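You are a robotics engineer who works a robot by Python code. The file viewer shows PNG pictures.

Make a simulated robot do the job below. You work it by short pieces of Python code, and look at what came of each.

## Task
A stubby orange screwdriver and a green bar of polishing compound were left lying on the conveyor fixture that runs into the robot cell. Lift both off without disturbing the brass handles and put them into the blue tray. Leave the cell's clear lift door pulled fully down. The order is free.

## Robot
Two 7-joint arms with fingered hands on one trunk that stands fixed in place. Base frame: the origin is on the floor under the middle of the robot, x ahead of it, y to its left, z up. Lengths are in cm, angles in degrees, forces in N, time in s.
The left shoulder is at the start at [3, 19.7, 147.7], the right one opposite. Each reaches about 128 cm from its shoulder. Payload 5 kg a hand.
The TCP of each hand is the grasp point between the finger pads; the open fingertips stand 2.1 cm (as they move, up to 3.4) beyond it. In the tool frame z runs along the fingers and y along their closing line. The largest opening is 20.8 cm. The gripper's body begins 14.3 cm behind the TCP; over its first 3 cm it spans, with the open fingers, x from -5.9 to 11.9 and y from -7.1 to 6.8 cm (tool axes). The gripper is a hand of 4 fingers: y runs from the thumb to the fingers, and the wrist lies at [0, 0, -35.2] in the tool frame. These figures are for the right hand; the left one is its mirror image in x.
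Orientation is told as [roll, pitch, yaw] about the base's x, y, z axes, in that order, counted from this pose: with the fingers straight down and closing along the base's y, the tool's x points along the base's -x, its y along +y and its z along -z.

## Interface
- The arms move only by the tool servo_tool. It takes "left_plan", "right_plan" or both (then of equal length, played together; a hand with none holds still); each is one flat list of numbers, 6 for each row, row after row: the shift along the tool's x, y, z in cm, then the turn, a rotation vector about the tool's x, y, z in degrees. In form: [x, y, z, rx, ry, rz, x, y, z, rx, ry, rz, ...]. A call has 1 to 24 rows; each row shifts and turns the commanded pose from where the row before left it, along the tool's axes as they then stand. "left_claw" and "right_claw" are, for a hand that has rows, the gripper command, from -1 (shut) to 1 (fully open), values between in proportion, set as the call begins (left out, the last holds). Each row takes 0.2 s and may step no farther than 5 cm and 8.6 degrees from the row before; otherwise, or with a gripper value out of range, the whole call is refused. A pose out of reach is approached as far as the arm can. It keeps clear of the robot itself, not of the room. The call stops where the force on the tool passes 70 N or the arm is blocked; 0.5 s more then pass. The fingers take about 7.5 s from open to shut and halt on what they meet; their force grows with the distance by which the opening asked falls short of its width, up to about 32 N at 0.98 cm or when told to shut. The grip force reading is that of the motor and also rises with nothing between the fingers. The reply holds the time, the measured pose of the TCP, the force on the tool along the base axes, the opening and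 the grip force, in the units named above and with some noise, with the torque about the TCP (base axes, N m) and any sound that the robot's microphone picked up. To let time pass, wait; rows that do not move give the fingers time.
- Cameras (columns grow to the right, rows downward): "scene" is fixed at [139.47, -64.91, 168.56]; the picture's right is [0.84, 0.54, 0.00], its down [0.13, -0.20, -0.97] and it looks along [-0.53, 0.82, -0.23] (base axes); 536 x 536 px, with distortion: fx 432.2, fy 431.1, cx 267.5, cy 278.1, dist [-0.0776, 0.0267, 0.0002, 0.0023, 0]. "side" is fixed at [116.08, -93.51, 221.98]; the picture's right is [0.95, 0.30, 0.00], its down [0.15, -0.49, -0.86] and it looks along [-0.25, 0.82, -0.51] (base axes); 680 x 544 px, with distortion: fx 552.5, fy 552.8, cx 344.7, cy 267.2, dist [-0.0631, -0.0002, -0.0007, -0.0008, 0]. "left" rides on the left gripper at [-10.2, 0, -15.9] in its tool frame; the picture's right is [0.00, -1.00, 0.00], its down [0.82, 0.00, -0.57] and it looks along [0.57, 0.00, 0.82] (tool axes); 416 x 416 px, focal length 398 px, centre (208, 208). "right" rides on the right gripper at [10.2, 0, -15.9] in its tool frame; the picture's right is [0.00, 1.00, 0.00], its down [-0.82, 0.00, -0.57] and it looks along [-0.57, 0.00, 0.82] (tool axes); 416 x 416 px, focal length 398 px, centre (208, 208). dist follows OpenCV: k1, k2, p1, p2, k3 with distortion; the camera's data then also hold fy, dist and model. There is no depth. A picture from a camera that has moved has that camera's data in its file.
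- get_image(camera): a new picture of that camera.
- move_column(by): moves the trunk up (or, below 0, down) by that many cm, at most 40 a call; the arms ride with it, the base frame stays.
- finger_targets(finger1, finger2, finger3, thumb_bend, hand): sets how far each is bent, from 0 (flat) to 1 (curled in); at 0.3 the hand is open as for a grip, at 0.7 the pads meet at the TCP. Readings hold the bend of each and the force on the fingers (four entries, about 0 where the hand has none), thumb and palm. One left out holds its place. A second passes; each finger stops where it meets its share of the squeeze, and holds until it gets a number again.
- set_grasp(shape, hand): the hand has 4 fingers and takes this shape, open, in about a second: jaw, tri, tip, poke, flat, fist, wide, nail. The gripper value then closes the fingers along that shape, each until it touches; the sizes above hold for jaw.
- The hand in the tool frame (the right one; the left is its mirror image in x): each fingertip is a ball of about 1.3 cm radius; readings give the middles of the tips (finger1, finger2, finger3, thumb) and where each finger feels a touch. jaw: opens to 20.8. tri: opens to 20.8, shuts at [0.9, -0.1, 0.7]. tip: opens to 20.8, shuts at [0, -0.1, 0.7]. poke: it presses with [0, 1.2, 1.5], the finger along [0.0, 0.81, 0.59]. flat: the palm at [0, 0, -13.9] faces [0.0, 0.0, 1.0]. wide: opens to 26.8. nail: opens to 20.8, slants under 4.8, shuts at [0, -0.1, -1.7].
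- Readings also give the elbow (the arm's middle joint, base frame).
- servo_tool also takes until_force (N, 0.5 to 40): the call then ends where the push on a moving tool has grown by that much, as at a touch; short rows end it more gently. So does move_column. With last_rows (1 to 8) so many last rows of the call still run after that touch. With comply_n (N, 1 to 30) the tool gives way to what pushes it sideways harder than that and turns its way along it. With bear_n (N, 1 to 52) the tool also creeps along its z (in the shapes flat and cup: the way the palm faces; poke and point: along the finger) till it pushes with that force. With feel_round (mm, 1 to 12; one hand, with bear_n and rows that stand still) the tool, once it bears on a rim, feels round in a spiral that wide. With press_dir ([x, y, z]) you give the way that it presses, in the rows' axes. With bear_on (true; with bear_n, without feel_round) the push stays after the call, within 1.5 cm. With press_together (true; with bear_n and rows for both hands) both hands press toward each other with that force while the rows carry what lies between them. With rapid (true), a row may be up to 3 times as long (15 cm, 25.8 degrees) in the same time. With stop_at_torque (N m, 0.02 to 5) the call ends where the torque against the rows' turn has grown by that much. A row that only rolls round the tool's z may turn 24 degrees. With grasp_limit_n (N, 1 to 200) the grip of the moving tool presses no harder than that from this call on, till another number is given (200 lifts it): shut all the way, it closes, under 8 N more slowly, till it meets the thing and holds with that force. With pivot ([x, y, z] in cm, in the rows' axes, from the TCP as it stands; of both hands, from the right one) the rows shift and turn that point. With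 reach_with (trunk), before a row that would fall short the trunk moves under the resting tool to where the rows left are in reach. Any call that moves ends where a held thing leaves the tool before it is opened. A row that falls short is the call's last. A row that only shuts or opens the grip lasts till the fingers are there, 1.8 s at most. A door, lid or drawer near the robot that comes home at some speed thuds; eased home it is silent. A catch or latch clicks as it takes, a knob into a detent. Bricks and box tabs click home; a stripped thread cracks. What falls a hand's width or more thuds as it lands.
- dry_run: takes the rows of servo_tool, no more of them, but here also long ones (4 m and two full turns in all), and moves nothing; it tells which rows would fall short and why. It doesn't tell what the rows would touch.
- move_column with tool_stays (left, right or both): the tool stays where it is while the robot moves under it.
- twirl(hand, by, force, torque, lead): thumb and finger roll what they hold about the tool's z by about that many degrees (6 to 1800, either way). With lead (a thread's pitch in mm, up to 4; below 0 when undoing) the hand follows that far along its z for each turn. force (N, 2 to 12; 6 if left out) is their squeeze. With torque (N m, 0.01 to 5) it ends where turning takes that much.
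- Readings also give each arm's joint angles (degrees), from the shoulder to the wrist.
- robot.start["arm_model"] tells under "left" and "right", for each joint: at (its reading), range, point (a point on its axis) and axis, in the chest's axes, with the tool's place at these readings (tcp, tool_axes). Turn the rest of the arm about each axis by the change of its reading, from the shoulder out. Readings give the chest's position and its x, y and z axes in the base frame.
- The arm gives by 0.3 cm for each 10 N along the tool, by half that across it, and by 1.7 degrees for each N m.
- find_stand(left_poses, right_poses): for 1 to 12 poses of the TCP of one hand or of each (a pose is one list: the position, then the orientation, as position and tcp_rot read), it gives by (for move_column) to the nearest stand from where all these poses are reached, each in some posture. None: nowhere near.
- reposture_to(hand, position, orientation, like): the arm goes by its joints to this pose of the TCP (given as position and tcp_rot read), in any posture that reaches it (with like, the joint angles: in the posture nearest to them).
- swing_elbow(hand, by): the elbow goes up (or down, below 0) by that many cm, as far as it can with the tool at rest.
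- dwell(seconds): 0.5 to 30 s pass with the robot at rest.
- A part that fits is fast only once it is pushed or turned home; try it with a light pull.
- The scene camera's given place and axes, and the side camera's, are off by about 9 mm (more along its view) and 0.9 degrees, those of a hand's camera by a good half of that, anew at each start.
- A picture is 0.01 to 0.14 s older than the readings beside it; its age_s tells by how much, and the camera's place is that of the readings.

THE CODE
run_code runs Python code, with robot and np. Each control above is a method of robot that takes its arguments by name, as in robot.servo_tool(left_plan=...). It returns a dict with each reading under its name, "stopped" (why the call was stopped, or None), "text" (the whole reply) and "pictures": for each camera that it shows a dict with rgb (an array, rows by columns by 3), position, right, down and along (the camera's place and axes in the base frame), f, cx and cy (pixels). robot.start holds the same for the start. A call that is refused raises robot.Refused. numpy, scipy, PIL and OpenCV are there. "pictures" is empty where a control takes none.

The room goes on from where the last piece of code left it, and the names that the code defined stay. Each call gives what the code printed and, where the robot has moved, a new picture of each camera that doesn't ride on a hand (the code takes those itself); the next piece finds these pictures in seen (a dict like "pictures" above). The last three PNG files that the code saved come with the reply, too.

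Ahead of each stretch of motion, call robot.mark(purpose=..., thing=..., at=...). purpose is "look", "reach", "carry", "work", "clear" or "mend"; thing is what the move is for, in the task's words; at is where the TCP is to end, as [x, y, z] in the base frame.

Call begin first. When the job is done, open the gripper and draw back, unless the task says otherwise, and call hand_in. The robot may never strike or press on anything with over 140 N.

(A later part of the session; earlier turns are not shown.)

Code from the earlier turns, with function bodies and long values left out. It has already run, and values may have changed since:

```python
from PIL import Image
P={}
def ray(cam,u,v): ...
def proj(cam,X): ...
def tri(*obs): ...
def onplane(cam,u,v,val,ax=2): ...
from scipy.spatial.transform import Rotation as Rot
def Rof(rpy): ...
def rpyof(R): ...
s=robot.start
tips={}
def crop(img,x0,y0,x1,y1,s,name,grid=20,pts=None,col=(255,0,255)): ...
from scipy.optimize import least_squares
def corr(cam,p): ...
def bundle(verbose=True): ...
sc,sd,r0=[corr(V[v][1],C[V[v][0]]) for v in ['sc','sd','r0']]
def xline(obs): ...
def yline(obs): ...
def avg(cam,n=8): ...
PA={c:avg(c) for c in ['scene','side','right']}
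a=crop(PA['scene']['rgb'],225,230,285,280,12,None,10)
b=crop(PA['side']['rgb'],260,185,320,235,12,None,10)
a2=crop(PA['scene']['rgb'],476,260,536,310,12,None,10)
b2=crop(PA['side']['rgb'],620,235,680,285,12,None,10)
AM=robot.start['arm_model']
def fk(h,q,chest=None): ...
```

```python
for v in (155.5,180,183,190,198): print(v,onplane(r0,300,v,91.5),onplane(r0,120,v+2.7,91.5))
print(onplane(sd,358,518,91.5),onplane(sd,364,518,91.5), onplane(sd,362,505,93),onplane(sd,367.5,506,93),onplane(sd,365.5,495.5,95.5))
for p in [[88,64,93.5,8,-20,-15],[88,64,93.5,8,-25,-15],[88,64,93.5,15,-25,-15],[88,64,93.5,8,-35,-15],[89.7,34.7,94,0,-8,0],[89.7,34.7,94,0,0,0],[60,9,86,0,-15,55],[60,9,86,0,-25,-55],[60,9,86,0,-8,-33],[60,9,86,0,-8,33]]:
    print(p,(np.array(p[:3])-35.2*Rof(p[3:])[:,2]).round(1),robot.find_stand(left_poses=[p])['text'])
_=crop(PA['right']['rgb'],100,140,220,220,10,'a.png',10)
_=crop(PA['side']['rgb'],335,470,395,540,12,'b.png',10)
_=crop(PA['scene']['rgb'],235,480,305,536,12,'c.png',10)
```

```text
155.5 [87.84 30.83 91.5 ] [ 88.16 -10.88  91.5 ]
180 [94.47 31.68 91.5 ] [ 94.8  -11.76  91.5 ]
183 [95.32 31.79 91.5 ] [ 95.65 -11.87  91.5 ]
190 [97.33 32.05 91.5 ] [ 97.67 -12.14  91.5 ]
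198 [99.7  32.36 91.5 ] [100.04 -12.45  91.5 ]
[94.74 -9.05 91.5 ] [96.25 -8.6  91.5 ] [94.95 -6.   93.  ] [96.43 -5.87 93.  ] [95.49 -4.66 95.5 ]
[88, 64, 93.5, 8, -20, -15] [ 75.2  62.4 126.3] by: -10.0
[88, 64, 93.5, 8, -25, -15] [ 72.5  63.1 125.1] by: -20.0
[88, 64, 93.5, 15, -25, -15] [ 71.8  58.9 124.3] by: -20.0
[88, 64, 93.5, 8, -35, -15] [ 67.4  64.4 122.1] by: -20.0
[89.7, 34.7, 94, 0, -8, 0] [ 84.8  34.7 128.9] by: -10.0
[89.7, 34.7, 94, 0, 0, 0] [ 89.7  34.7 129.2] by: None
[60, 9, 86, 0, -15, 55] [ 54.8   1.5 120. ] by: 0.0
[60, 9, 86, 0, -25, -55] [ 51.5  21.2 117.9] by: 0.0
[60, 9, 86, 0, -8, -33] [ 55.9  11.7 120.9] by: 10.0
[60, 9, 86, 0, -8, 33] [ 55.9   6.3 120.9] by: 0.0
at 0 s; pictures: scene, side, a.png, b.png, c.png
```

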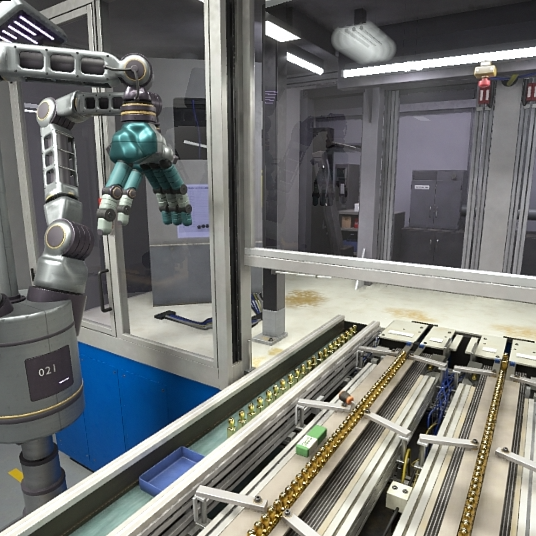

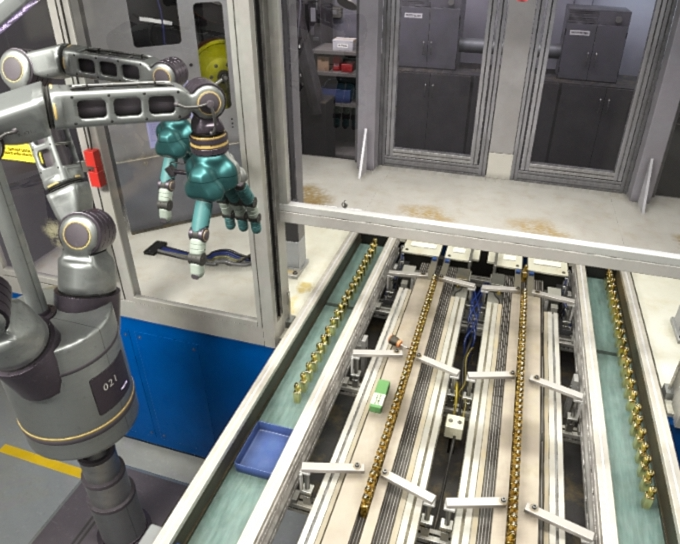

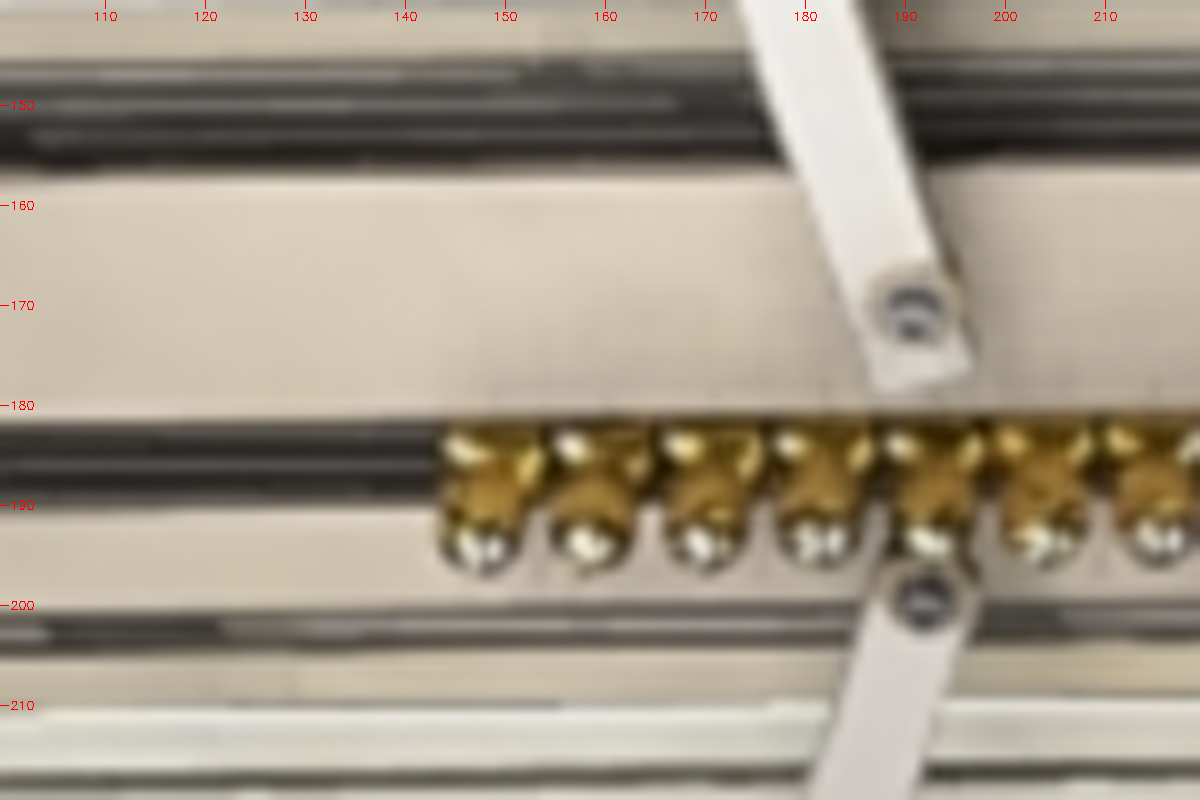

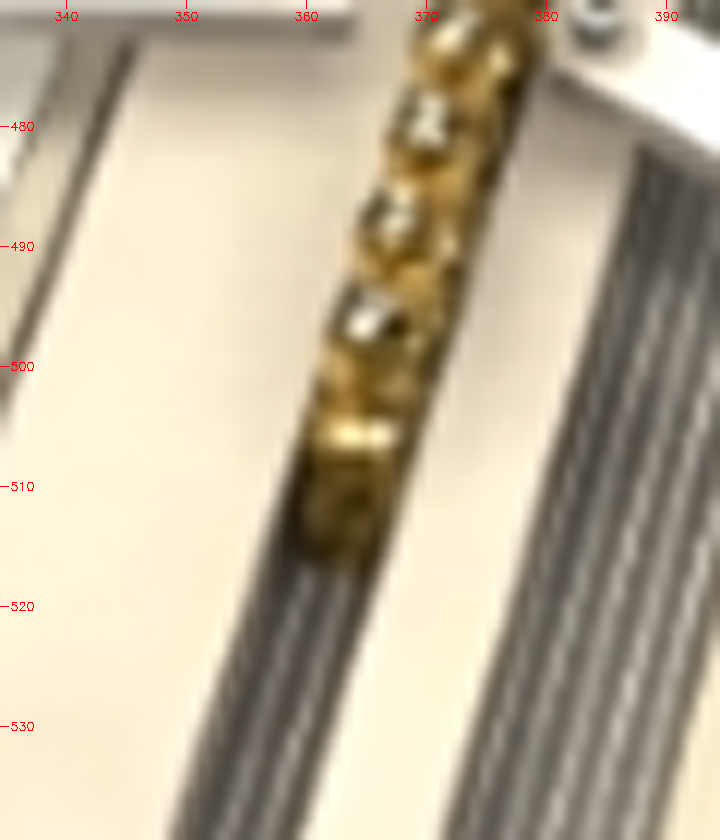

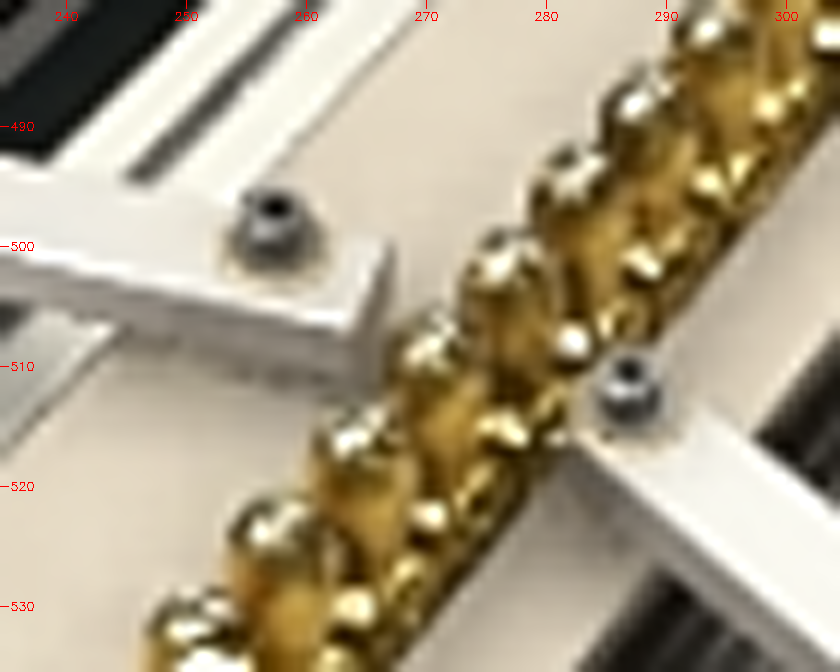

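```python
l0=P['left']
print('wall frame bottom',xline([(l0,111,0),(l0,140,220),(sd,125,316.5),(sd,272,348),(sc,80,341.5),(sc,219,389.5)]))
def zline(obs):
    A=[];b=[]
    for cam,u,v in obs:
        o,r=ray(cam,u,v);n=np.array([-r[1],r[0]]);n/=np.linalg.norm(n);A.append(n);b.append(n@o[:2])
    s_=np.linalg.lstsq(np.array(A),np.array(b),rcond=None)[0]
    return s_.round(2),(np.array(A)@s_-b).round(2)
print('post edge',zline([(sc,228.5,210),(sc,231.5,350),(sd,265.5,170),(sd,274.5,310)]))
from scipy.spatial.transform import Slerp
from scipy.interpolate import CubicSpline, PchipInterpolator
def pose(r,h): return np.array(r[h+'_position'],float),Rof(r[h+'_tcp_rot'])
def path(p0,R0_,wps,n=None,step=4.0,astep=7.0,ease=(True,True)):
    """smooth path through waypoints [(pos,rpy or R)] -> list of poses"""
    ps=[np.array(p0,float)]+[np.array(w[0],float) for w in wps]
    Rs=[R0_]+[w[1] if np.ndim(w[1])==2 else Rof(w[1]) for w in wps]
    d=[0]
    for i in range(1,len(ps)):
        a=np.degrees(Rot.from_matrix(Rs[i-1].T@Rs[i]).magnitude())
        d.append(d[-1]+max(np.linalg.norm(ps[i]-ps[i-1])/step,a/astep,1e-3))
    d=np.array(d);sp=PchipInterpolator(d,np.array(ps));sl=Slerp(d,Rot.from_matrix(Rs))
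    if n is None: n=int(np.ceil(d[-1]+ease[0]+ease[1]))
    w=np.ones(n)
    if n>=4:
        if ease[0]: w[0]=.35;w[1]=.7
        if ease[1]: w[-1]=.35;w[-2]=.7
    t=np.minimum(np.cumsum(w)/w.sum()*d[-1],d[-1])
    return [(sp(x),sl(x).as_matrix()) for x in t]
def rows(p0,R0_,poses):
    out=[];p,R=np.array(p0,float),R0_
    for q,Q in poses:
        out+=list(R.T@(q-p))+list(np.degrees(Rot.from_matrix(R.T@Q).as_rotvec()));p,R=q,Q
    return [round(float(x),4) for x in out]
def show(r,h='left'):
    print('stopped:',r['stopped'],'clock',r['clock'])
    for k in ['position','tcp_rot','wrist_force','torque','grip_width','gripper_force','finger forces','bend','fingertips','joint angles','elbow']:
        if h+'_'+k in r: print(' ',h,k,r[h+'_'+k])
    print('  chest',r.get('chest position'),{k:v for k,v in r.items() if 'sound' in k or 'touch' in k or 'heard' in k})
pl,Rl=pose(s,'left');pr,Rr=pose(s,'right')
L=path(pl,Rl,[([52,36,148],[0,-10,0]),([76,42,128],[10,-22,-18])],n=18)
Rp=path(pr,Rr,[([45,-27,157.5],[0,0,55])],n=18)
r=robot.dry_run(left_plan=rows(pl,Rl,L),right_plan=rows(pr,Rr,Rp));print(r['text'],r.keys())
```

```text
wall frame bottom (array([52.02, 87.97]), array([-0.28,  0.35, -0.3 , -0.05,  0.04,  0.26]))
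post edge (array([45.15, 55.29]), array([ 0.12, -0.11,  0.35, -0.36]))
every row is in reach
left fingertips at the last pose, as now bent (base frame): [[82.3, 52.2, 130.7], [79.0, 53.2, 129.3], [75.7, 54.3, 128.0], [73.2, 30.5, 125.6]]
right fingertips at the last pose, as now bent (base frame): [[33.3, -23.5, 156.6], [35.4, -20.4, 156.6], [37.5, -17.4, 156.6], [54.7, -33.9, 157.0]] dict_keys(['stopped', 'text', 'every row is in reach', 'left fingertips at the last pose, as now bent (base frame)', 'right fingertips at the last pose, as now bent (base frame)', 'pictures'])
at 0 s; pictures: scene, side
```

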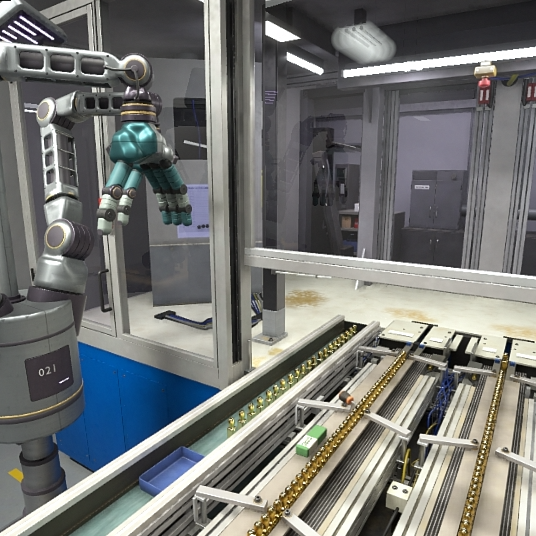

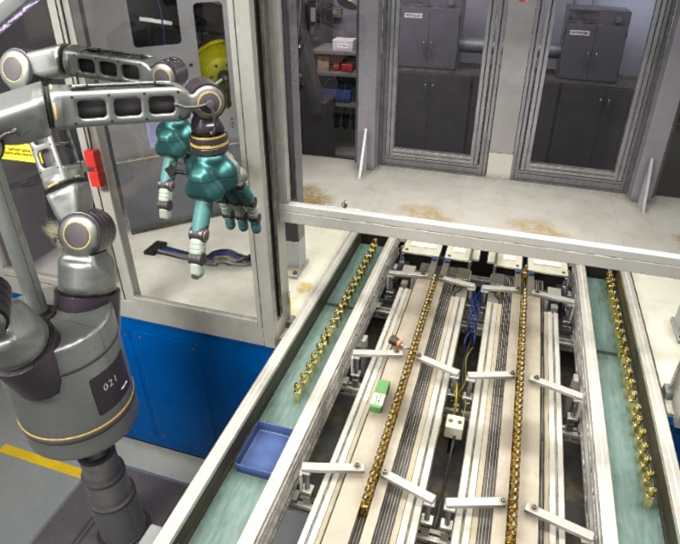

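```python
def chest_of(r,dz=0): return (np.array(r['chest position'])+[0,0,dz],np.array(r['chest axes']).T)
def ik(h,q,p,R,chest):
    q=np.array(q,float);lim=np.array(AM[h]['range'])
    for it in range(40):
        pts,Rt,ax=fk(h,q,chest)
        e=np.r_[(p-pts[-1]),30*Rot.from_matrix(R@Rt.T).as_rotvec()]
        if np.linalg.norm(e)<0.02: break
        J=np.vstack([np.cross(ax,pts[-1]-pts[:7]).T,30*ax.T])
        q+=np.degrees(J.T@np.linalg.solve(J@J.T+4*np.eye(6),e));q=np.clip(q,lim[:,0],lim[:,1])
    return q,pts,np.linalg.norm(e)
def boxd(p,lo,hi): return np.linalg.norm(np.maximum(np.maximum(np.array(lo)-p,p-np.array(hi)),0),axis=-1)
def seg(a,b,n=15): return a+(b-a)*np.linspace(0,1,n)[:,None]
def sim(h,q,poses,chest,every=3,doorz=135):
    for i,(p,R) in enumerate(poses):
        q,pts,e=ik(h,q,p,R,chest)
        A=np.vstack([seg(pts[1],pts[3]),seg(pts[3],pts[4]),seg(pts[4],pts[5]),seg(pts[5],pts[7])])
        if i%every==0 or i==len(poses)-1:
            print(i,p.round(0),'q',q.round(0),'el',pts[3].round(0),'wr',pts[5].round(0),'e%.1f wall %.1f door %.1f'%(e,boxd(A,[-100,52,0],[46,70,300]).min(),boxd(A,[45,64,doorz],[200,69,300]).min()))
    return q
for dz in (-12,-20):
    ch=chest_of(s,dz);print('dz',dz)
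    L1=path(pl+[0,0,dz],Rl,[([55,33,148+dz],[0,-10,0]),([80,40,110],[10,-22,-15]),([86,60,100],[18,-22,-20]),([88,64,93.8],[18,-22,-20])])
    q=sim('left',s['left_joint angles'],L1,ch)
    L2=path(*L1[-1],[([85,60,100],[18,-22,-20]),([75,35,106],[15,-22,0]),([60,9,100],[5,-22,55]),([60,9,86],[5,-22,55])])
    q2=sim('left',q,L2,ch,6)
    L2=path(*L1[-1],[([85,60,100],[18,-22,-20]),([75,35,106],[15,-22,-35]),([60,9,100],[5,-22,-55]),([60,9,86],[5,-22,-55])])
    q2=sim('left',q,L2,ch,6)
```

```text
dz -12
0 [ 31.  34. 144.] q [ 14. -26.  11. 120. -15.  83.  87.] el [-13.  31. 180.] wr [ 31.  34. 179.] e0.0 wall 18.0 door 33.1
3 [ 42.  33. 141.] q [ 15. -15.  13. 116. -17.  74.  91.] el [ -5.  33. 181.] wr [ 39.  33. 176.] e0.0 wall 18.0 door 31.0
6 [ 53.  33. 137.] q [ 15.  -4.  14. 112. -21.  64.  96.] el [  4.  35. 181.] wr [ 47.  33. 172.] e0.0 wall 16.4 door 30.7
9 [ 62.  34. 131.] q [ 15.   6.  14. 109. -28.  53.  98.] el [ 12.  37. 179.] wr [ 54.  33. 165.] e0.0 wall 14.6 door 29.5
12 [ 71.  35. 122.] q [ 16.  18.  12. 106. -37.  41.  99.] el [ 21.  39. 176.] wr [ 60.  34. 155.] e0.0 wall 12.9 door 26.8
15 [ 78.  39. 113.] q [ 17.  29.   7. 102. -46.  30. 100.] el [ 29.  40. 171.] wr [ 65.  36. 145.] e0.0 wall 11.7 door 24.0
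18 [ 82.  45. 107.] q [ 20.  36.   5.  96. -51.  24.  97.] el [ 33.  42. 166.] wr [ 68.  41. 139.] e0.0 wall 8.9 door 20.9
21 [ 85.  57. 102.] q [ 29.  43.   7.  85. -50.  23.  86.] el [ 34.  47. 160.] wr [ 70.  51. 134.] e0.0 wall 2.4 door 12.7
24 [88. 63. 95.] q [ 35.  53.  10.  73. -50.  23.  78.] el [ 37.  50. 152.] wr [ 72.  57. 126.] e0.0 wall 0.0 door 8.0
25 [88. 64. 94.] q [ 36.  55.  11.  71. -49.  23.  77.] el [ 37.  50. 150.] wr [ 72.  58. 125.] e0.0 wall 0.0 door 7.7
0 [87. 63. 95.] q [ 35.  53.  10.  73. -50.  23.  78.] el [ 37.  50. 152.] wr [ 72.  58. 126.] e0.0 wall 0.0 door 7.9
6 [ 80.  47. 105.] q [  7.  37. -13. 100. -58.  18. 117.] el [ 35.  37. 168.] wr [ 66.  39. 136.] e0.0 wall 13.5 door 23.6
12 [ 69.  24. 105.] q [-30.  40. -29. 116. -60.  26. 171.] el [ 33.  17. 173.] wr [ 59.  13. 137.] e0.0 wall 32.2 door 47.3
18 [60.  9. 99.] q [-59.  62. -47. 114.  -0.  26. 172.] el [ 28.  -7. 167.] wr [ 55.  -4. 131.] e0.0 wall 32.2 door 61.0
22 [60.  9. 86.] q [-53.  75. -42. 111.   5.  17. 172.] el [ 34. -10. 157.] wr [ 55.  -4. 119.] e0.0 wall 32.2 door 61.0
0 [87. 63. 95.] q [ 35.  53.  10.  73. -50.  23.  78.] el [ 37.  50. 152.] wr [ 72.  58. 126.] e0.0 wall 0.0 door 7.9
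6 [ 80.  47. 105.] q [ 25.  35.   5. 100. -55.  17.  88.] el [ 31.  44. 166.] wr [ 64.  44. 136.] e0.0 wall 6.2 door 18.3
12 [ 69.  24. 105.] q [  6.  28.  -2. 121. -65.  10. 102.] el [ 29.  36. 172.] wr [ 55.  27. 137.] e0.0 wall 15.8 door 30.2
18 [60.  9. 99.] q [-14.  36. -16. 129. -75.  -4. 111.] el [ 34.  26. 172.] wr [ 50.  18. 131.] e0.0 wall 26.0 door 39.6
22 [60.  9. 86.] q [-24.  58. -33. 125. -54. -25.  96.] el [ 43.  13. 162.] wr [ 50.  18. 119.] e0.0 wall 32.2 door 47.6
dz -20
0 [ 31.  34. 136.] q [ 14. -26.  11. 120. -15.  83.  87.] el [-13.  31. 172.] wr [ 31.  34. 171.] e0.0 wall 18.0 door 33.1
3 [ 42.  33. 133.] q [ 15. -15.  13. 117. -17.  74.  91.] el [ -5.  33. 173.] wr [ 39.  33. 168.] e0.0 wall 18.0 door 31.0
6 [ 52.  33. 129.] q [ 15.  -5.  14. 112. -21.  64.  95.] el [  4.  35. 173.] wr [ 47.  33. 164.] e0.0 wall 16.4 door 30.7
9 [ 63.  34. 124.] q [ 15.   6.  14. 108. -28.  54.  97.] el [ 12.  37. 171.] wr [ 54.  33. 158.] e0.0 wall 14.7 door 29.5
12 [ 73.  36. 117.] q [ 16.  18.  12. 102. -36.  44.  96.] el [ 21.  39. 168.] wr [ 62.  34. 150.] e0.0 wall 13.0 door 26.6
15 [ 80.  40. 110.] q [ 18.  27.  10.  98. -42.  34.  94.] el [ 27.  40. 164.] wr [ 66.  37. 142.] e0.0 wall 11.3 door 23.6
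18 [ 83.  49. 105.] q [ 23.  33.   9.  91. -44.  30.  87.] el [ 30.  43. 160.] wr [ 69.  45. 137.] e0.0 wall 6.8 door 18.7
21 [ 86.  60. 100.] q [ 31.  40.  10.  81. -44.  28.  77.] el [ 33.  47. 154.] wr [ 70.  54. 131.] e0.0 wall 1.0 door 10.6
24 [88. 64. 94.] q [ 34.  48.  11.  72. -44.  27.  73.] el [ 35.  49. 147.] wr [ 72.  58. 125.] e0.0 wall 0.0 door 8.1
0 [87. 63. 95.] q [ 34.  47.  11.  74. -44.  27.  73.] el [ 35.  49. 149.] wr [ 72.  58. 126.] e0.0 wall 0.0 door 8.3
6 [ 80.  47. 105.] q [ 10.  30.  -5.  99. -53.  27. 110.] el [ 30.  38. 163.] wr [ 66.  39. 136.] e0.0 wall 12.3 door 23.6
12 [ 69.  24. 105.] q [-21.  30. -14. 115. -60.  39. 167.] el [ 29.  25. 168.] wr [ 59.  13. 137.] e0.0 wall 27.0 door 42.0
18 [60.  9. 99.] q [-63.  54. -50. 114.  -4.  34. 172.] el [ 25.  -4. 164.] wr [ 55.  -4. 131.] e0.0 wall 32.2 door 61.4
22 [60.  9. 86.] q [-56.  67. -45. 113.   2.  23. 172.] el [ 31.  -8. 155.] wr [ 55.  -4. 119.] e0.0 wall 32.2 door 61.4
0 [87. 63. 95.] q [ 34.  47.  11.  74. -44.  27.  73.] el [ 35.  49. 149.] wr [ 72.  58. 126.] e0.0 wall 0.0 door 8.3
6 [ 80.  47. 105.] q [ 26.  29.  11.  99. -46.  25.  80.] el [ 27.  44. 161.] wr [ 64.  44. 136.] e0.0 wall 6.4 door 18.6
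12 [ 69.  24. 105.] q [ 15.  21.  13. 120. -51.  21.  88.] el [ 24.  39. 167.] wr [ 55.  27. 137.] e0.0 wall 13.1 door 29.3
18 [60.  9. 99.] q [  9.  27.  14. 130. -56.  14.  90.] el [ 28.  37. 165.] wr [ 50.  18. 131.] e0.0 wall 15.5 door 32.3
22 [60.  9. 86.] q [-21.  44. -26. 128. -61. -14. 100.] el [ 38.  20. 161.] wr [ 50.  18. 119.] e0.0 wall 31.8 door 44.4
at 0 s; pictures: none, as the robot has not moved
```

```python
def swivel(pts):
    a=pts[5]-pts[1];a/=np.linalg.norm(a);up=np.array([0,0,1.])-a*a[2];up/=np.linalg.norm(up);left=np.cross(up,a)
    e=pts[3]-pts[1];return np.degrees(np.arctan2(e@left,e@up))
def iks(h,q0,p,R,sw,chest):
    lim=np.array(AM[h]['range'])
    def f(q):
        pts,Rt,_=fk(h,q,chest)
        return np.r_[p-pts[-1],30*Rot.from_matrix(R@Rt.T).as_rotvec(),0.3*((swivel(pts)-sw+180)%360-180),1e-3*(q-q0)]
    so=least_squares(f,np.clip(q0,lim[:,0]+1,lim[:,1]-1),bounds=(lim[:,0],lim[:,1]))
    return so.x,fk(h,so.x,chest)[0],np.linalg.norm(so.fun[:7])
def clear(pts,doorz=135):
    A=np.vstack([seg(pts[1],pts[3]),seg(pts[3],pts[4]),seg(pts[4],pts[5]),seg(pts[5],pts[7])])
    return round(boxd(A,[-100,52,0],[46,70,300]).min(),1),round(boxd(A,[45,64,doorz],[200,69,300]).min(),1)
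for dz in (-20,-28):
  ch=chest_of(s,dz);print('dz',dz)
  for name,p,rpy in [('view',[80,40,110],[10,-22,-15]),('sd',[88,64,93.8],[18,-22,-20]),('sd2',[88,64,93.8],[18,-15,-20]),('bar',[89.7,34.7,94],[0,-10,0]),('tray sd',[60,9,86],[18,-15,-57]),('tray bar',[60,9,86],[0,-10,33]),('tray bar',[60,9,86],[0,-10,-33])]:
    for sw in (-50,-25,0,25):
        q,pts,e=iks('left',np.array([10,40,0,90,-30,35,90.]),np.array(p),Rof(rpy),sw,ch)
        print(name,sw,q.round(0),'el',pts[3].round(0),'wr',pts[5].round(0),'e%.1f'%e,clear(pts))
print(swivel(fk('left',s['left_joint angles'])[0]))
```

```text
dz -20
view -50 [-39.  64. -89.  98.  74.  54.  11.] el [ 39.   5. 155.] wr [ 66.  37. 142.] e0.0 (np.float64(24.6), np.float64(25.9))
view -25 [-35.  46. -70.  98.  49.  36.  24.] el [ 34.  15. 164.] wr [ 66.  37. 142.] e0.0 (np.float64(23.8), np.float64(25.9))
view 0 [-18.  31. -39.  98.   5.  27.  57.] el [ 30.  27. 167.] wr [ 66.  37. 142.] e0.0 (np.float64(19.4), np.float64(25.9))
view 25 [ 18.  27.  10.  98. -43.  34.  94.] el [ 27.  41. 164.] wr [ 66.  37. 142.] e0.0 (np.float64(11.2), np.float64(23.5))
sd -50 [ -6.  71. -76.  72.  82.  45.  -1.] el [ 49.  24. 141.] wr [ 72.  58. 125.] e0.0 (np.float64(19.9), np.float64(11.7))
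sd -25 [  1.  59. -52.  72.  55.  31.   8.] el [ 45.  32. 148.] wr [ 72.  58. 125.] e0.0 (np.float64(15.4), np.float64(11.4))
sd 0 [ 15.  50. -23.  72.  10.  23.  37.] el [ 40.  40. 150.] wr [ 72.  58. 125.] e0.0 (np.float64(7.5), np.float64(10.2))
sd 25 [ 34.  48.  10.  72. -42.  27.  72.] el [ 35.  49. 148.] wr [ 72.  58. 125.] e0.0 (np.float64(0.0), np.float64(8.2))
sd2 -50 [ -5.  72. -75.  66.  68.  47.  11.] el [ 49.  25. 141.] wr [ 76.  57. 126.] e0.0 (np.float64(21.8), np.float64(11.4))
sd2 -25 [  2.  60. -51.  66.  38.  36.  24.] el [ 46.  31. 146.] wr [ 76.  57. 126.] e0.0 (np.float64(16.9), np.float64(11.4))
sd2 0 [ 14.  53. -23.  66.  -4.  31.  48.] el [ 42.  39. 148.] wr [ 76.  57. 126.] e0.0 (np.float64(9.4), np.float64(10.9))
sd2 25 [ 30.  51.   9.  66. -43.  37.  71.] el [ 38.  47. 146.] wr [ 76.  57. 126.] e0.0 (np.float64(1.6), np.float64(9.5))
bar -50 [-21.  76. -75.  66.  62.  62.  49.] el [ 48.  12. 142.] wr [ 84.  35. 129.] e0.0 (np.float64(32.2), np.float64(30.0))
bar -25 [-14.  64. -51.  66.  35.  51.  60.] el [ 47.  19. 148.] wr [ 84.  35. 129.] e0.0 (np.float64(31.9), np.float64(30.0))
bar 0 [ -3.  56. -24.  66.   2.  47.  78.] el [ 45.  28. 150.] wr [ 84.  35. 129.] e0.0 (np.float64(23.8), np.float64(30.0))
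bar 25 [ 13.  55.   6.  66. -30.  50.  96.] el [ 43.  36. 148.] wr [ 84.  35. 129.] e0.0 (np.float64(15.4), np.float64(26.8))
tray sd -50 [-65.  81. -67. 132. -59. -44. 131.] el [ 27. -17. 148.] wr [ 46.  10. 118.] e0.0 (np.float64(32.2), np.float64(56.2))
tray sd -25 [-53.  62. -51. 132. -47. -25. 106.] el [ 32.  -4. 158.] wr [ 46.  10. 118.] e0.0 (np.float64(32.2), np.float64(56.2))
tray sd 0 [-32.  48. -27. 132.  10. -16.  38.] el [ 36.  13. 162.] wr [ 46.  10. 118.] e0.0 (np.float64(32.2), np.float64(52.2))
tray sd 25 [  -2.   44.    7.  132. -128.   29.  163.] el [ 39.  29. 158.] wr [ 46.  10. 118.] e0.0 (np.float64(22.7), np.float64(35.2))
tray bar -50 [-64.  81. -68. 119.  80.  42.  75.] el [ 27. -16. 148.] wr [ 55.   6. 121.] e0.0 (np.float64(32.2), np.float64(60.1))
tray bar -25 [-53.  63. -51. 119.  54.  21.  92.] el [ 32.  -4. 157.] wr [ 55.   6. 121.] e0.0 (np.float64(32.2), np.float64(60.1))
tray bar 0 [-33.  50. -26. 119. -30.  15. 167.] el [ 37.  11. 161.] wr [ 55.   6. 121.] e0.0 (np.float64(32.2), np.float64(53.7))
tray bar 25 [-12.  46.  -4. 114. -46.  28. 172.] el [ 39.  23. 159.] wr [ 59.   8. 122.] e4.2 (np.float64(29.0), np.float64(41.4))
tray bar -50 [-59.  79. -71. 121.  91.  51.  -5.] el [ 31. -13. 148.] wr [ 55.  12. 121.] e0.0 (np.float64(32.2), np.float64(53.6))
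tray bar -25 [-48.  61. -53. 121.  77.  29.  -2.] el [ 34.  -1. 158.] wr [ 55.  12. 121.] e0.0 (np.float64(32.2), np.float64(53.6))
tray bar 0 [-28.  47. -28. 121.  24.  10.  42.] el [ 37.  15. 161.] wr [ 55.  12. 121.] e0.0 (np.float64(32.2), np.float64(49.7))
tray bar 25 [  1.  43.   7. 121. -68.  21. 125.] el [ 39.  31. 158.] wr [ 55.  12. 121.] e0.0 (np.float64(21.2), np.float64(33.8))
dz -28
view -50 [-42.  61. -94.  94.  67.  59.  17.] el [ 37.   5. 150.] wr [ 66.  37. 142.] e0.0 (np.float64(24.6), np.float64(25.9))
view -25 [-40.  43. -75.  94.  42.  43.  31.] el [ 31.  14. 158.] wr [ 66.  37. 142.] e0.0 (np.float64(23.5), np.float64(25.9))
view 0 [-25.  28. -45.  94.   4.  36.  59.] el [ 27.  27. 161.] wr [ 66.  37. 142.] e0.0 (np.float64(19.4), np.float64(25.9))
view 25 [ 15.  22.  10.  94. -36.  41.  88.] el [ 24.  39. 158.] wr [ 66.  37. 142.] e0.0 (np.float64(12.1), np.float64(24.5))
sd -50 [ -9.  67. -79.  72.  77.  49.   3.] el [ 47.  24. 138.] wr [ 72.  58. 125.] e0.0 (np.float64(19.5), np.float64(11.7))
sd -25 [ -2.  54. -55.  72.  49.  36.  14.] el [ 43.  31. 144.] wr [ 72.  58. 125.] e0.0 (np.float64(14.9), np.float64(11.6))
sd 0 [ 12.  45. -25.  72.   8.  28.  39.] el [ 38.  39. 146.] wr [ 72.  58. 125.] e0.0 (np.float64(7.5), np.float64(10.7))
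sd 25 [ 32.  43.  10.  72. -37.  32.  68.] el [ 34.  48. 144.] wr [ 72.  58. 125.] e0.0 (np.float64(0.0), np.float64(8.9))
sd2 -50 [ -7.  68. -78.  65.  64.  52.  14.] el [ 48.  24. 137.] wr [ 76.  57. 126.] e0.0 (np.float64(21.4), np.float64(11.4))
sd2 -25 [ -1.  56. -54.  65.  34.  41.  26.] el [ 44.  31. 142.] wr [ 76.  57. 126.] e0.0 (np.float64(16.7), np.float64(11.4))
sd2 0 [ 11.  48. -24.  65.  -3.  37.  48.] el [ 40.  38. 144.] wr [ 76.  57. 126.] e0.0 (np.float64(9.3), np.float64(11.2))
sd2 25 [ 29.  46.   9.  65. -39.  42.  68.] el [ 36.  46. 142.] wr [ 76.  57. 126.] e0.0 (np.float64(1.9), np.float64(10.1))
bar -50 [-23.  72. -77.  64.  59.  67.  51.] el [ 47.  12. 138.] wr [ 84.  35. 129.] e0.0 (np.float64(32.2), np.float64(30.0))
bar -25 [-17.  60. -54.  64.  32.  57.  62.] el [ 45.  19. 143.] wr [ 84.  35. 129.] e0.0 (np.float64(31.5), np.float64(30.0))
bar 0 [ -5.  52. -25.  64.   2.  53.  78.] el [ 43.  27. 145.] wr [ 84.  35. 129.] e0.0 (np.float64(23.8), np.float64(30.0))
bar 25 [ 11.  50.   6.  64. -28.  56.  95.] el [ 42.  36. 143.] wr [ 84.  35. 129.] e0.0 (np.float64(15.8), np.float64(27.2))
tray sd -50 [-70.  75. -75. 134. 107.  44. -40.] el [ 22. -16. 145.] wr [ 46.  10. 118.] e0.0 (np.float64(32.2), np.float64(56.2))
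tray sd -25 [-61.  55. -59. 134. -69. -21. 126.] el [ 26.  -3. 156.] wr [ 46.  10. 118.] e0.0 (np.float64(32.2), np.float64(56.2))
tray sd 0 [-40.  38. -33. 134.  24.  -7.  24.] el [ 30.  14. 159.] wr [ 46.  10. 118.] e0.0 (np.float64(32.2), np.float64(52.2))
tray sd 25 [  -3.   34.   10.  134. -108.   27.  146.] el [ 33.  31. 156.] wr [ 46.  10. 118.] e0.0 (np.float64(21.3), np.float64(35.4))
tray bar -50 [-68.  75. -75. 120.  70.  46.  81.] el [ 24. -16. 144.] wr [ 55.   6. 121.] e0.0 (np.float64(32.2), np.float64(60.1))
tray bar -25 [-59.  56. -57. 120.  41.  27. 102.] el [ 27.  -3. 154.] wr [ 55.   6. 121.] e0.0 (np.float64(32.2), np.float64(60.1))
tray bar 0 [-39.  42. -30. 120. -20.  22. 156.] el [ 31.  12. 158.] wr [ 55.   6. 121.] e0.0 (np.float64(32.2), np.float64(53.7))
tray bar 25 [-13.  38.  -1. 116. -45.  34. 172.] el [ 35.  25. 155.] wr [ 57.   8. 122.] e3.0 (np.float64(26.9), np.float64(40.3))
tray bar -50 [-63.  74. -77. 122.  81.  54.   1.] el [ 28. -13. 145.] wr [ 55.  12. 121.] e0.0 (np.float64(32.2), np.float64(53.6))
tray bar -25 [-55.  55. -60. 122.  63.  33.  11.] el [ 29.  -0. 155.] wr [ 55.  12. 121.] e0.0 (np.float64(32.2), np.float64(53.6))
tray bar 0 [-35.  39. -32. 122.  14.  18.  53.] el [ 31.  16. 158.] wr [ 55.  12. 121.] e0.0 (np.float64(32.2), np.float64(49.7))
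tray bar 25 [ -0.  35.   9. 122. -52.  26. 111.] el [ 34.  32. 155.] wr [ 55.  12. 121.] e0.0 (np.float64(20.4), np.float64(34.3))
27.41294184249325
at 0 s; pictures: none, as the robot has not moved
```

```python
robot.mark(purpose='reach',thing='orange screwdriver',at=[88,64,93.8])
r=robot.move_column(by=-22)
pl,Rl=pose(r,'left');pr,Rr=pose(r,'right')
L=path(pl,Rl,[([58,31,127],[0,-10,-5])],n=15)
Rp=path(pr,Rr,[([41,-36,pr[2]],[0,0,50])],n=15)
r=robot.servo_tool(left_plan=rows(pl,Rl,L),right_plan=rows(pr,Rr,Rp))
show(r);show(r,'right')
for h in ('left','right'): print(swivel(fk(h,r[h+'_joint angles'],chest_of(r))[0]),swivel(fk(h,s[h+'_joint angles'])[0]))
def snap(name='c.png',n=1):
    a=avg('left',n);b=avg('right',n)
    Image.fromarray(np.hstack([crop(a['rgb'],0,0,416,416,2,None,50),crop(b['rgb'],0,0,416,416,2,None,50)])).save(name)
    return a,b
l1,r1=snap(n=4)
```

```text
stopped: None clock 7.4
  left position [57.85, 31.01, 127.1]
  left tcp_rot [0.2, -10.1, -4.8]
  left wrist_force [-0.5, 0.0, -0.6]
  left torque [0.04, -0.01, 0.01]
  left grip_width 20.77
  left gripper_force 0.0
  left finger forces [0.1, 0.0, 0.1, 0.0, 0.1, 0.0]
  left bend [0.3, 0.3, 0.3, 0.3]
  left fingertips [[-3.77, 11.64, 0.73], [0.09, 11.77, 0.8], [3.73, 11.76, 0.74], [0.02, -12.03, 0.59]]
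  left joint angles [13.3, 1.0, 15.1, 107.1, -22.1, 63.6, 93.7]
  left elbow [8.21, 36.09, 170.69]
  chest [0.24, -0.01, 125.56] {}
stopped: None clock 7.4
  right position [40.97, -35.99, 135.56]
  right tcp_rot [-0.2, -0.3, 50.0]
  right wrist_force [-1.6, 0.3, 0.0]
  right torque [0.02, -0.04, -0.01]
  right grip_width 20.8
  right gripper_force 0.1
  right finger forces [0.0, 0.1, 0.0, 0.0, 0.1, 0.1]
  right bend [0.3, 0.3, 0.3, 0.3]
  right fingertips [[3.67, 11.57, 0.85], [0.0, 11.63, 0.89], [-3.74, 11.61, 0.87], [0.0, -11.84, 0.54]]
  right joint angles [-12.8, -13.6, -10.0, 108.3, -22.3, 86.1, -135.3]
  right elbow [-3.58, -37.91, 169.65]
  chest [0.24, -0.01, 125.56] {}
25.32966597557357 27.41294184249325
-34.58806326040071 -22.32686391352927
at 7 s; pictures: scene, side, c.png
```

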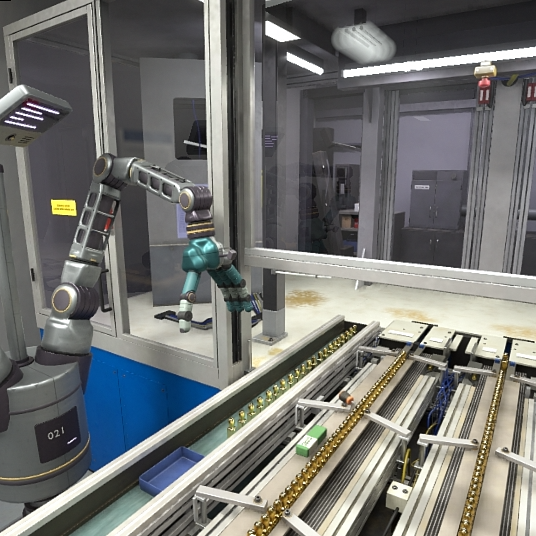

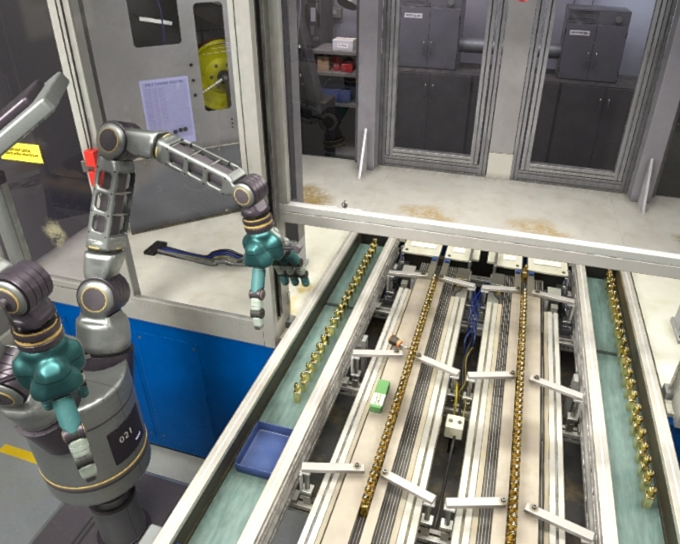

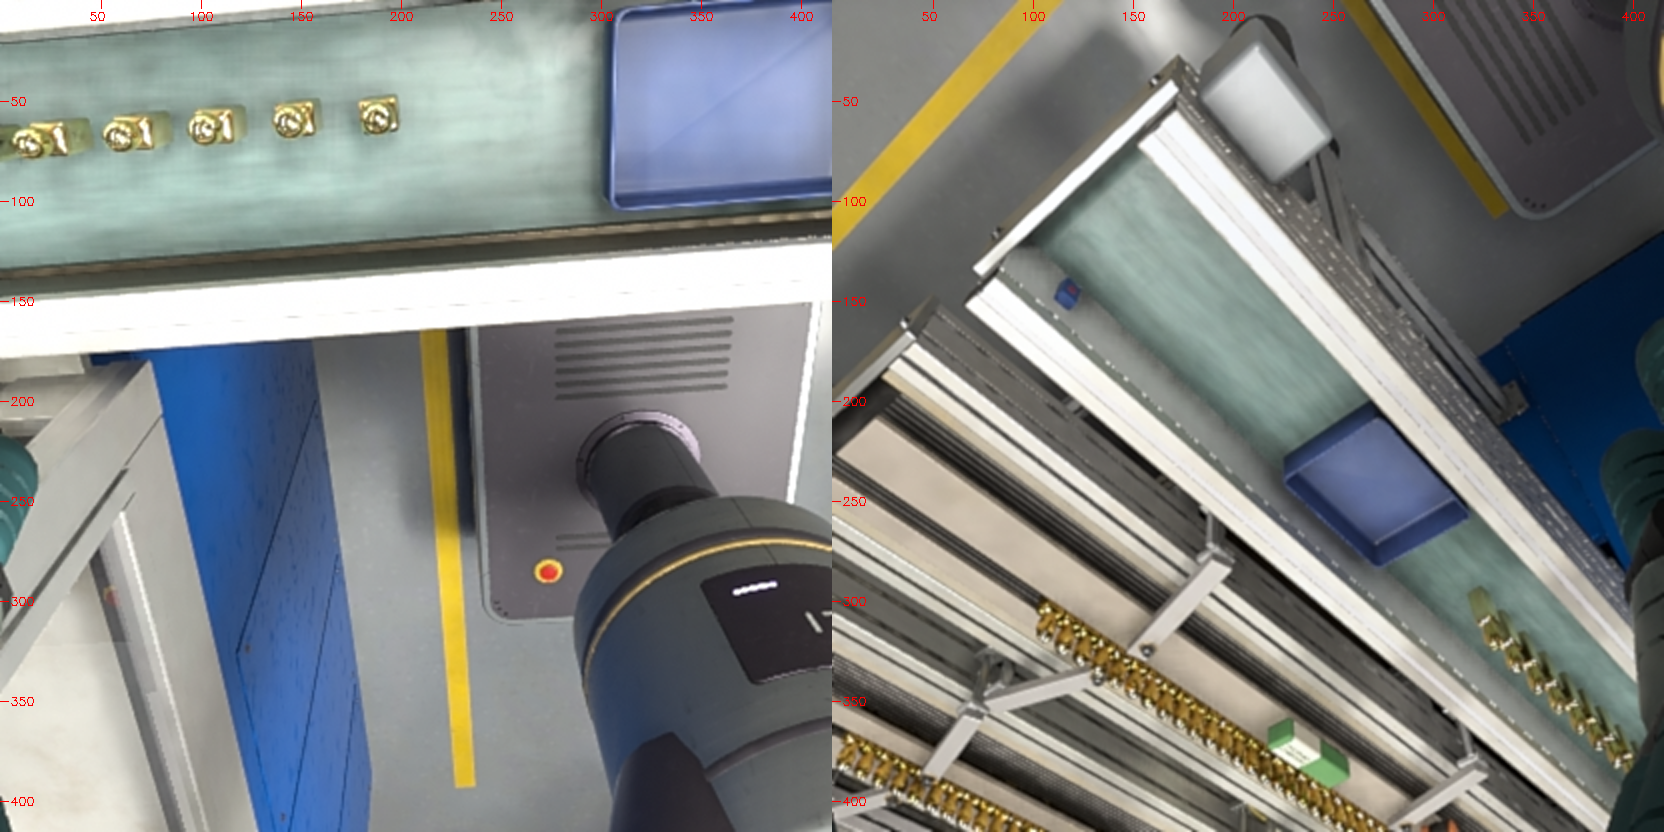

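```python
rd1=r
seen1=dict(seen)
r=robot.set_grasp(shape='tip',hand='left');show(r)
def lcam(p,R):
    return dict(position=p+R@np.array([-10.2,0,-15.9]),right=R@np.array([0,-1.,0]),down=R@np.array([.8192,0,-.5736]),along=R@np.array([.5736,0,.8192]),f=397.6,cx=208.,cy=208.)
ch=chest_of(r)
for p,rpy in [([85,46,108],[14,-18,-15]),([86,46,110],[14,-22,-12]),([86,44,114],[12,-22,-10])]:
    p=np.array(p,float);R=Rof(rpy)
    print(proj(lcam(p,R),[[88,64,93],[94,61,92],[89.7,41,94],[89.7,28.5,94]]).round(0).tolist())
    q,pts,e=iks('left',np.array([-20,50,-60,90,50,40,20.]),p,R,-30,ch);print(q.round(0),pts[3],clear(pts))
    q0=np.array(r['left_joint angles'])
    for t in (0.2,.4,.6,.8):
        pts,Rt,_=fk('left',q0+(q-q0)*t,ch);print('   ',pts[-1].round(0),rpyof(Rt).round(0),pts[3].round(0),clear(pts))
```

```text
stopped: None clock 8.3
  left position [57.88, 31.01, 127.08]
  left tcp_rot [0.2, -10.0, -4.8]
  left wrist_force [0.1, 0.1, -0.3]
  left torque [0.01, -0.01, -0.04]
  left grip_width 20.78
  left gripper_force 0.1
  left finger forces [0.0, 0.0, 0.1, 0.1, 0.0, 0.1]
  left bend [0.02, 0.3, 0.02, 0.23]
  left fingertips [[-3.72, 15.84, -1.37], [0.09, 11.77, 0.8], [3.61, 15.86, -1.44], [0.02, -12.03, 0.59]]
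  left joint angles [13.3, 1.1, 15.2, 107.0, -22.1, 63.6, 93.8]
  left elbow [8.05, 35.91, 170.19]
  chest [0.26, -0.01, 125.56] {}
[[54.0, 146.0], [71.0, 73.0], [305.0, 77.0], [499.0, 39.0]]
[-27.  52. -68.  84.  42.  42.  32.] [ 39.36  16.12 156.92] (np.float64(25.8), np.float64(22.2))
    [ 62.  30. 120.] [-10.  -7.  -4.] [ 16.  37. 169.] (np.float64(14.4), np.float64(26.9))
    [ 67.  31. 112.] [-14.  -7.  -3.] [ 24.  35. 166.] (np.float64(13.8), np.float64(24.0))
    [ 72.  35. 106.] [-11.  -9.  -3.] [ 31.  30. 163.] (np.float64(16.0), np.float64(21.9))
    [ 78.  41. 104.] [ -2. -13.  -6.] [ 36.  24. 160.] (np.float64(20.4), np.float64(21.4))
[[67.0, 156.0], [89.0, 90.0], [307.0, 109.0], [482.0, 87.0]]
[-28.  51. -70.  85.  45.  40.  33.] [ 38.52  15.69 157.82] (np.float64(25.4), np.float64(22.1))
    [ 62.  30. 120.] [-11.  -7.  -4.] [ 16.  36. 169.] (np.float64(14.5), np.float64(27.0))
    [ 67.  31. 112.] [-15.  -7.  -2.] [ 24.  34. 166.] (np.float64(14.0), np.float64(24.1))
    [ 73.  34. 107.] [-12. -10.  -1.] [ 31.  30. 164.] (np.float64(16.1), np.float64(22.1))
    [ 79.  40. 105.] [ -3. -16.  -3.] [ 36.  24. 161.] (np.float64(20.3), np.float64(21.7))
[[62.0, 151.0], [84.0, 90.0], [278.0, 113.0], [426.0, 98.0]]
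[-31.  50. -72.  83.  42.  45.  39.] [ 37.15  15.   159.19] (np.float64(26.2), np.float64(23.0))
    [ 62.  30. 120.] [-10.  -7.  -3.] [ 16.  36. 169.] (np.float64(14.5), np.float64(27.0))
    [ 67.  31. 114.] [-14.  -6.  -1.] [ 24.  34. 167.] (np.float64(14.1), np.float64(24.1))
    [ 72.  34. 109.] [-12.  -9.   0.] [ 30.  30. 164.] (np.float64(16.3), np.float64(22.3))
    [ 78.  40. 108.] [ -3. -15.  -2.] [ 35.  23. 162.] (np.float64(20.6), np.float64(22.2))
at 8 s; pictures: scene, side
```

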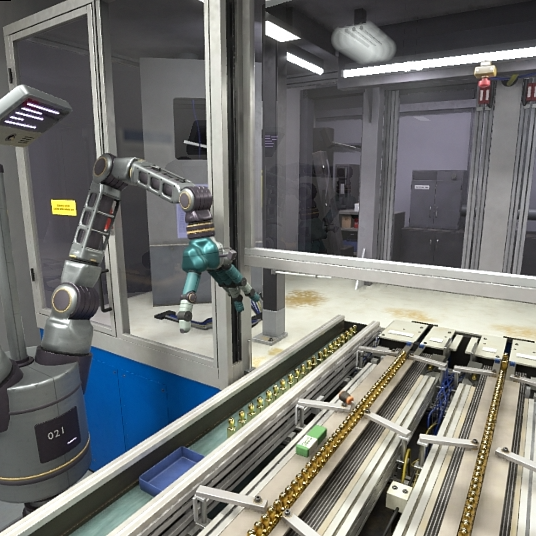

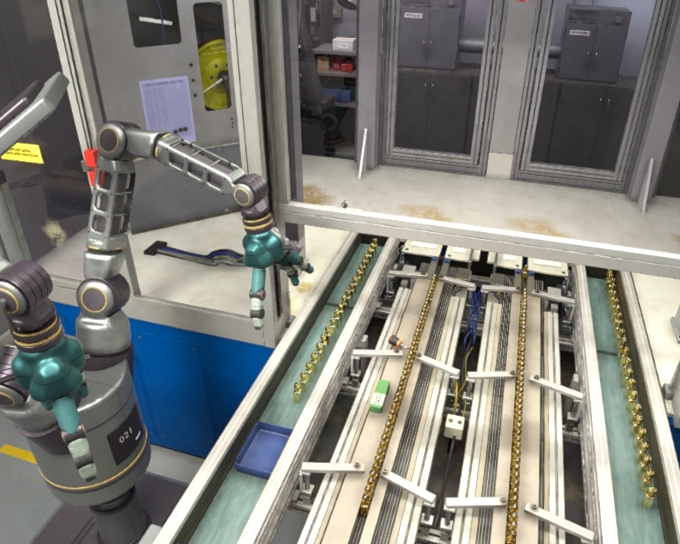

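```python
p=np.array([85,45,113.]);rpy=[13,-22,-12]
q,pts,e=iks('left',np.array([-20,50,-60,90,50,40,20.]),p,Rof(rpy),-32,ch)
robot.mark(purpose='reach',thing='orange screwdriver',at=[88,64,93.8])
r=robot.reposture_to(hand='left',position=p.tolist(),orientation=rpy,like=q.round(1).tolist());show(r)
rd2=r
l2,r2=snap(n=6)
_=crop(l2['rgb'],0,0,416,416,3,'a.png',20)
```

```text
stopped: None clock 12.6
  left position [85.01, 45.02, 112.96]
  left tcp_rot [12.9, -22.1, -12.1]
  left wrist_force [-0.3, -0.4, 0.2]
  left torque [0.0, 0.02, 0.01]
  left grip_width 20.77
  left gripper_force 0.0
  left finger forces [0.1, 0.0, 0.0, 0.1, 0.0, 0.1]
  left bend [0.0, 0.3, 0.0, 0.3]
  left fingertips [[-3.66, 16.33, -2.05], [0.09, 11.77, 0.8], [3.71, 16.48, -2.0], [-0.01, -11.94, 0.55]]
  left joint angles [-31.7, 48.9, -72.8, 86.6, 44.5, 42.5, 33.1]
  left elbow [36.98, 15.24, 159.59]
  chest [0.42, -0.07, 125.54] {}
at 13 s; pictures: scene, side, c.png, a.png
```

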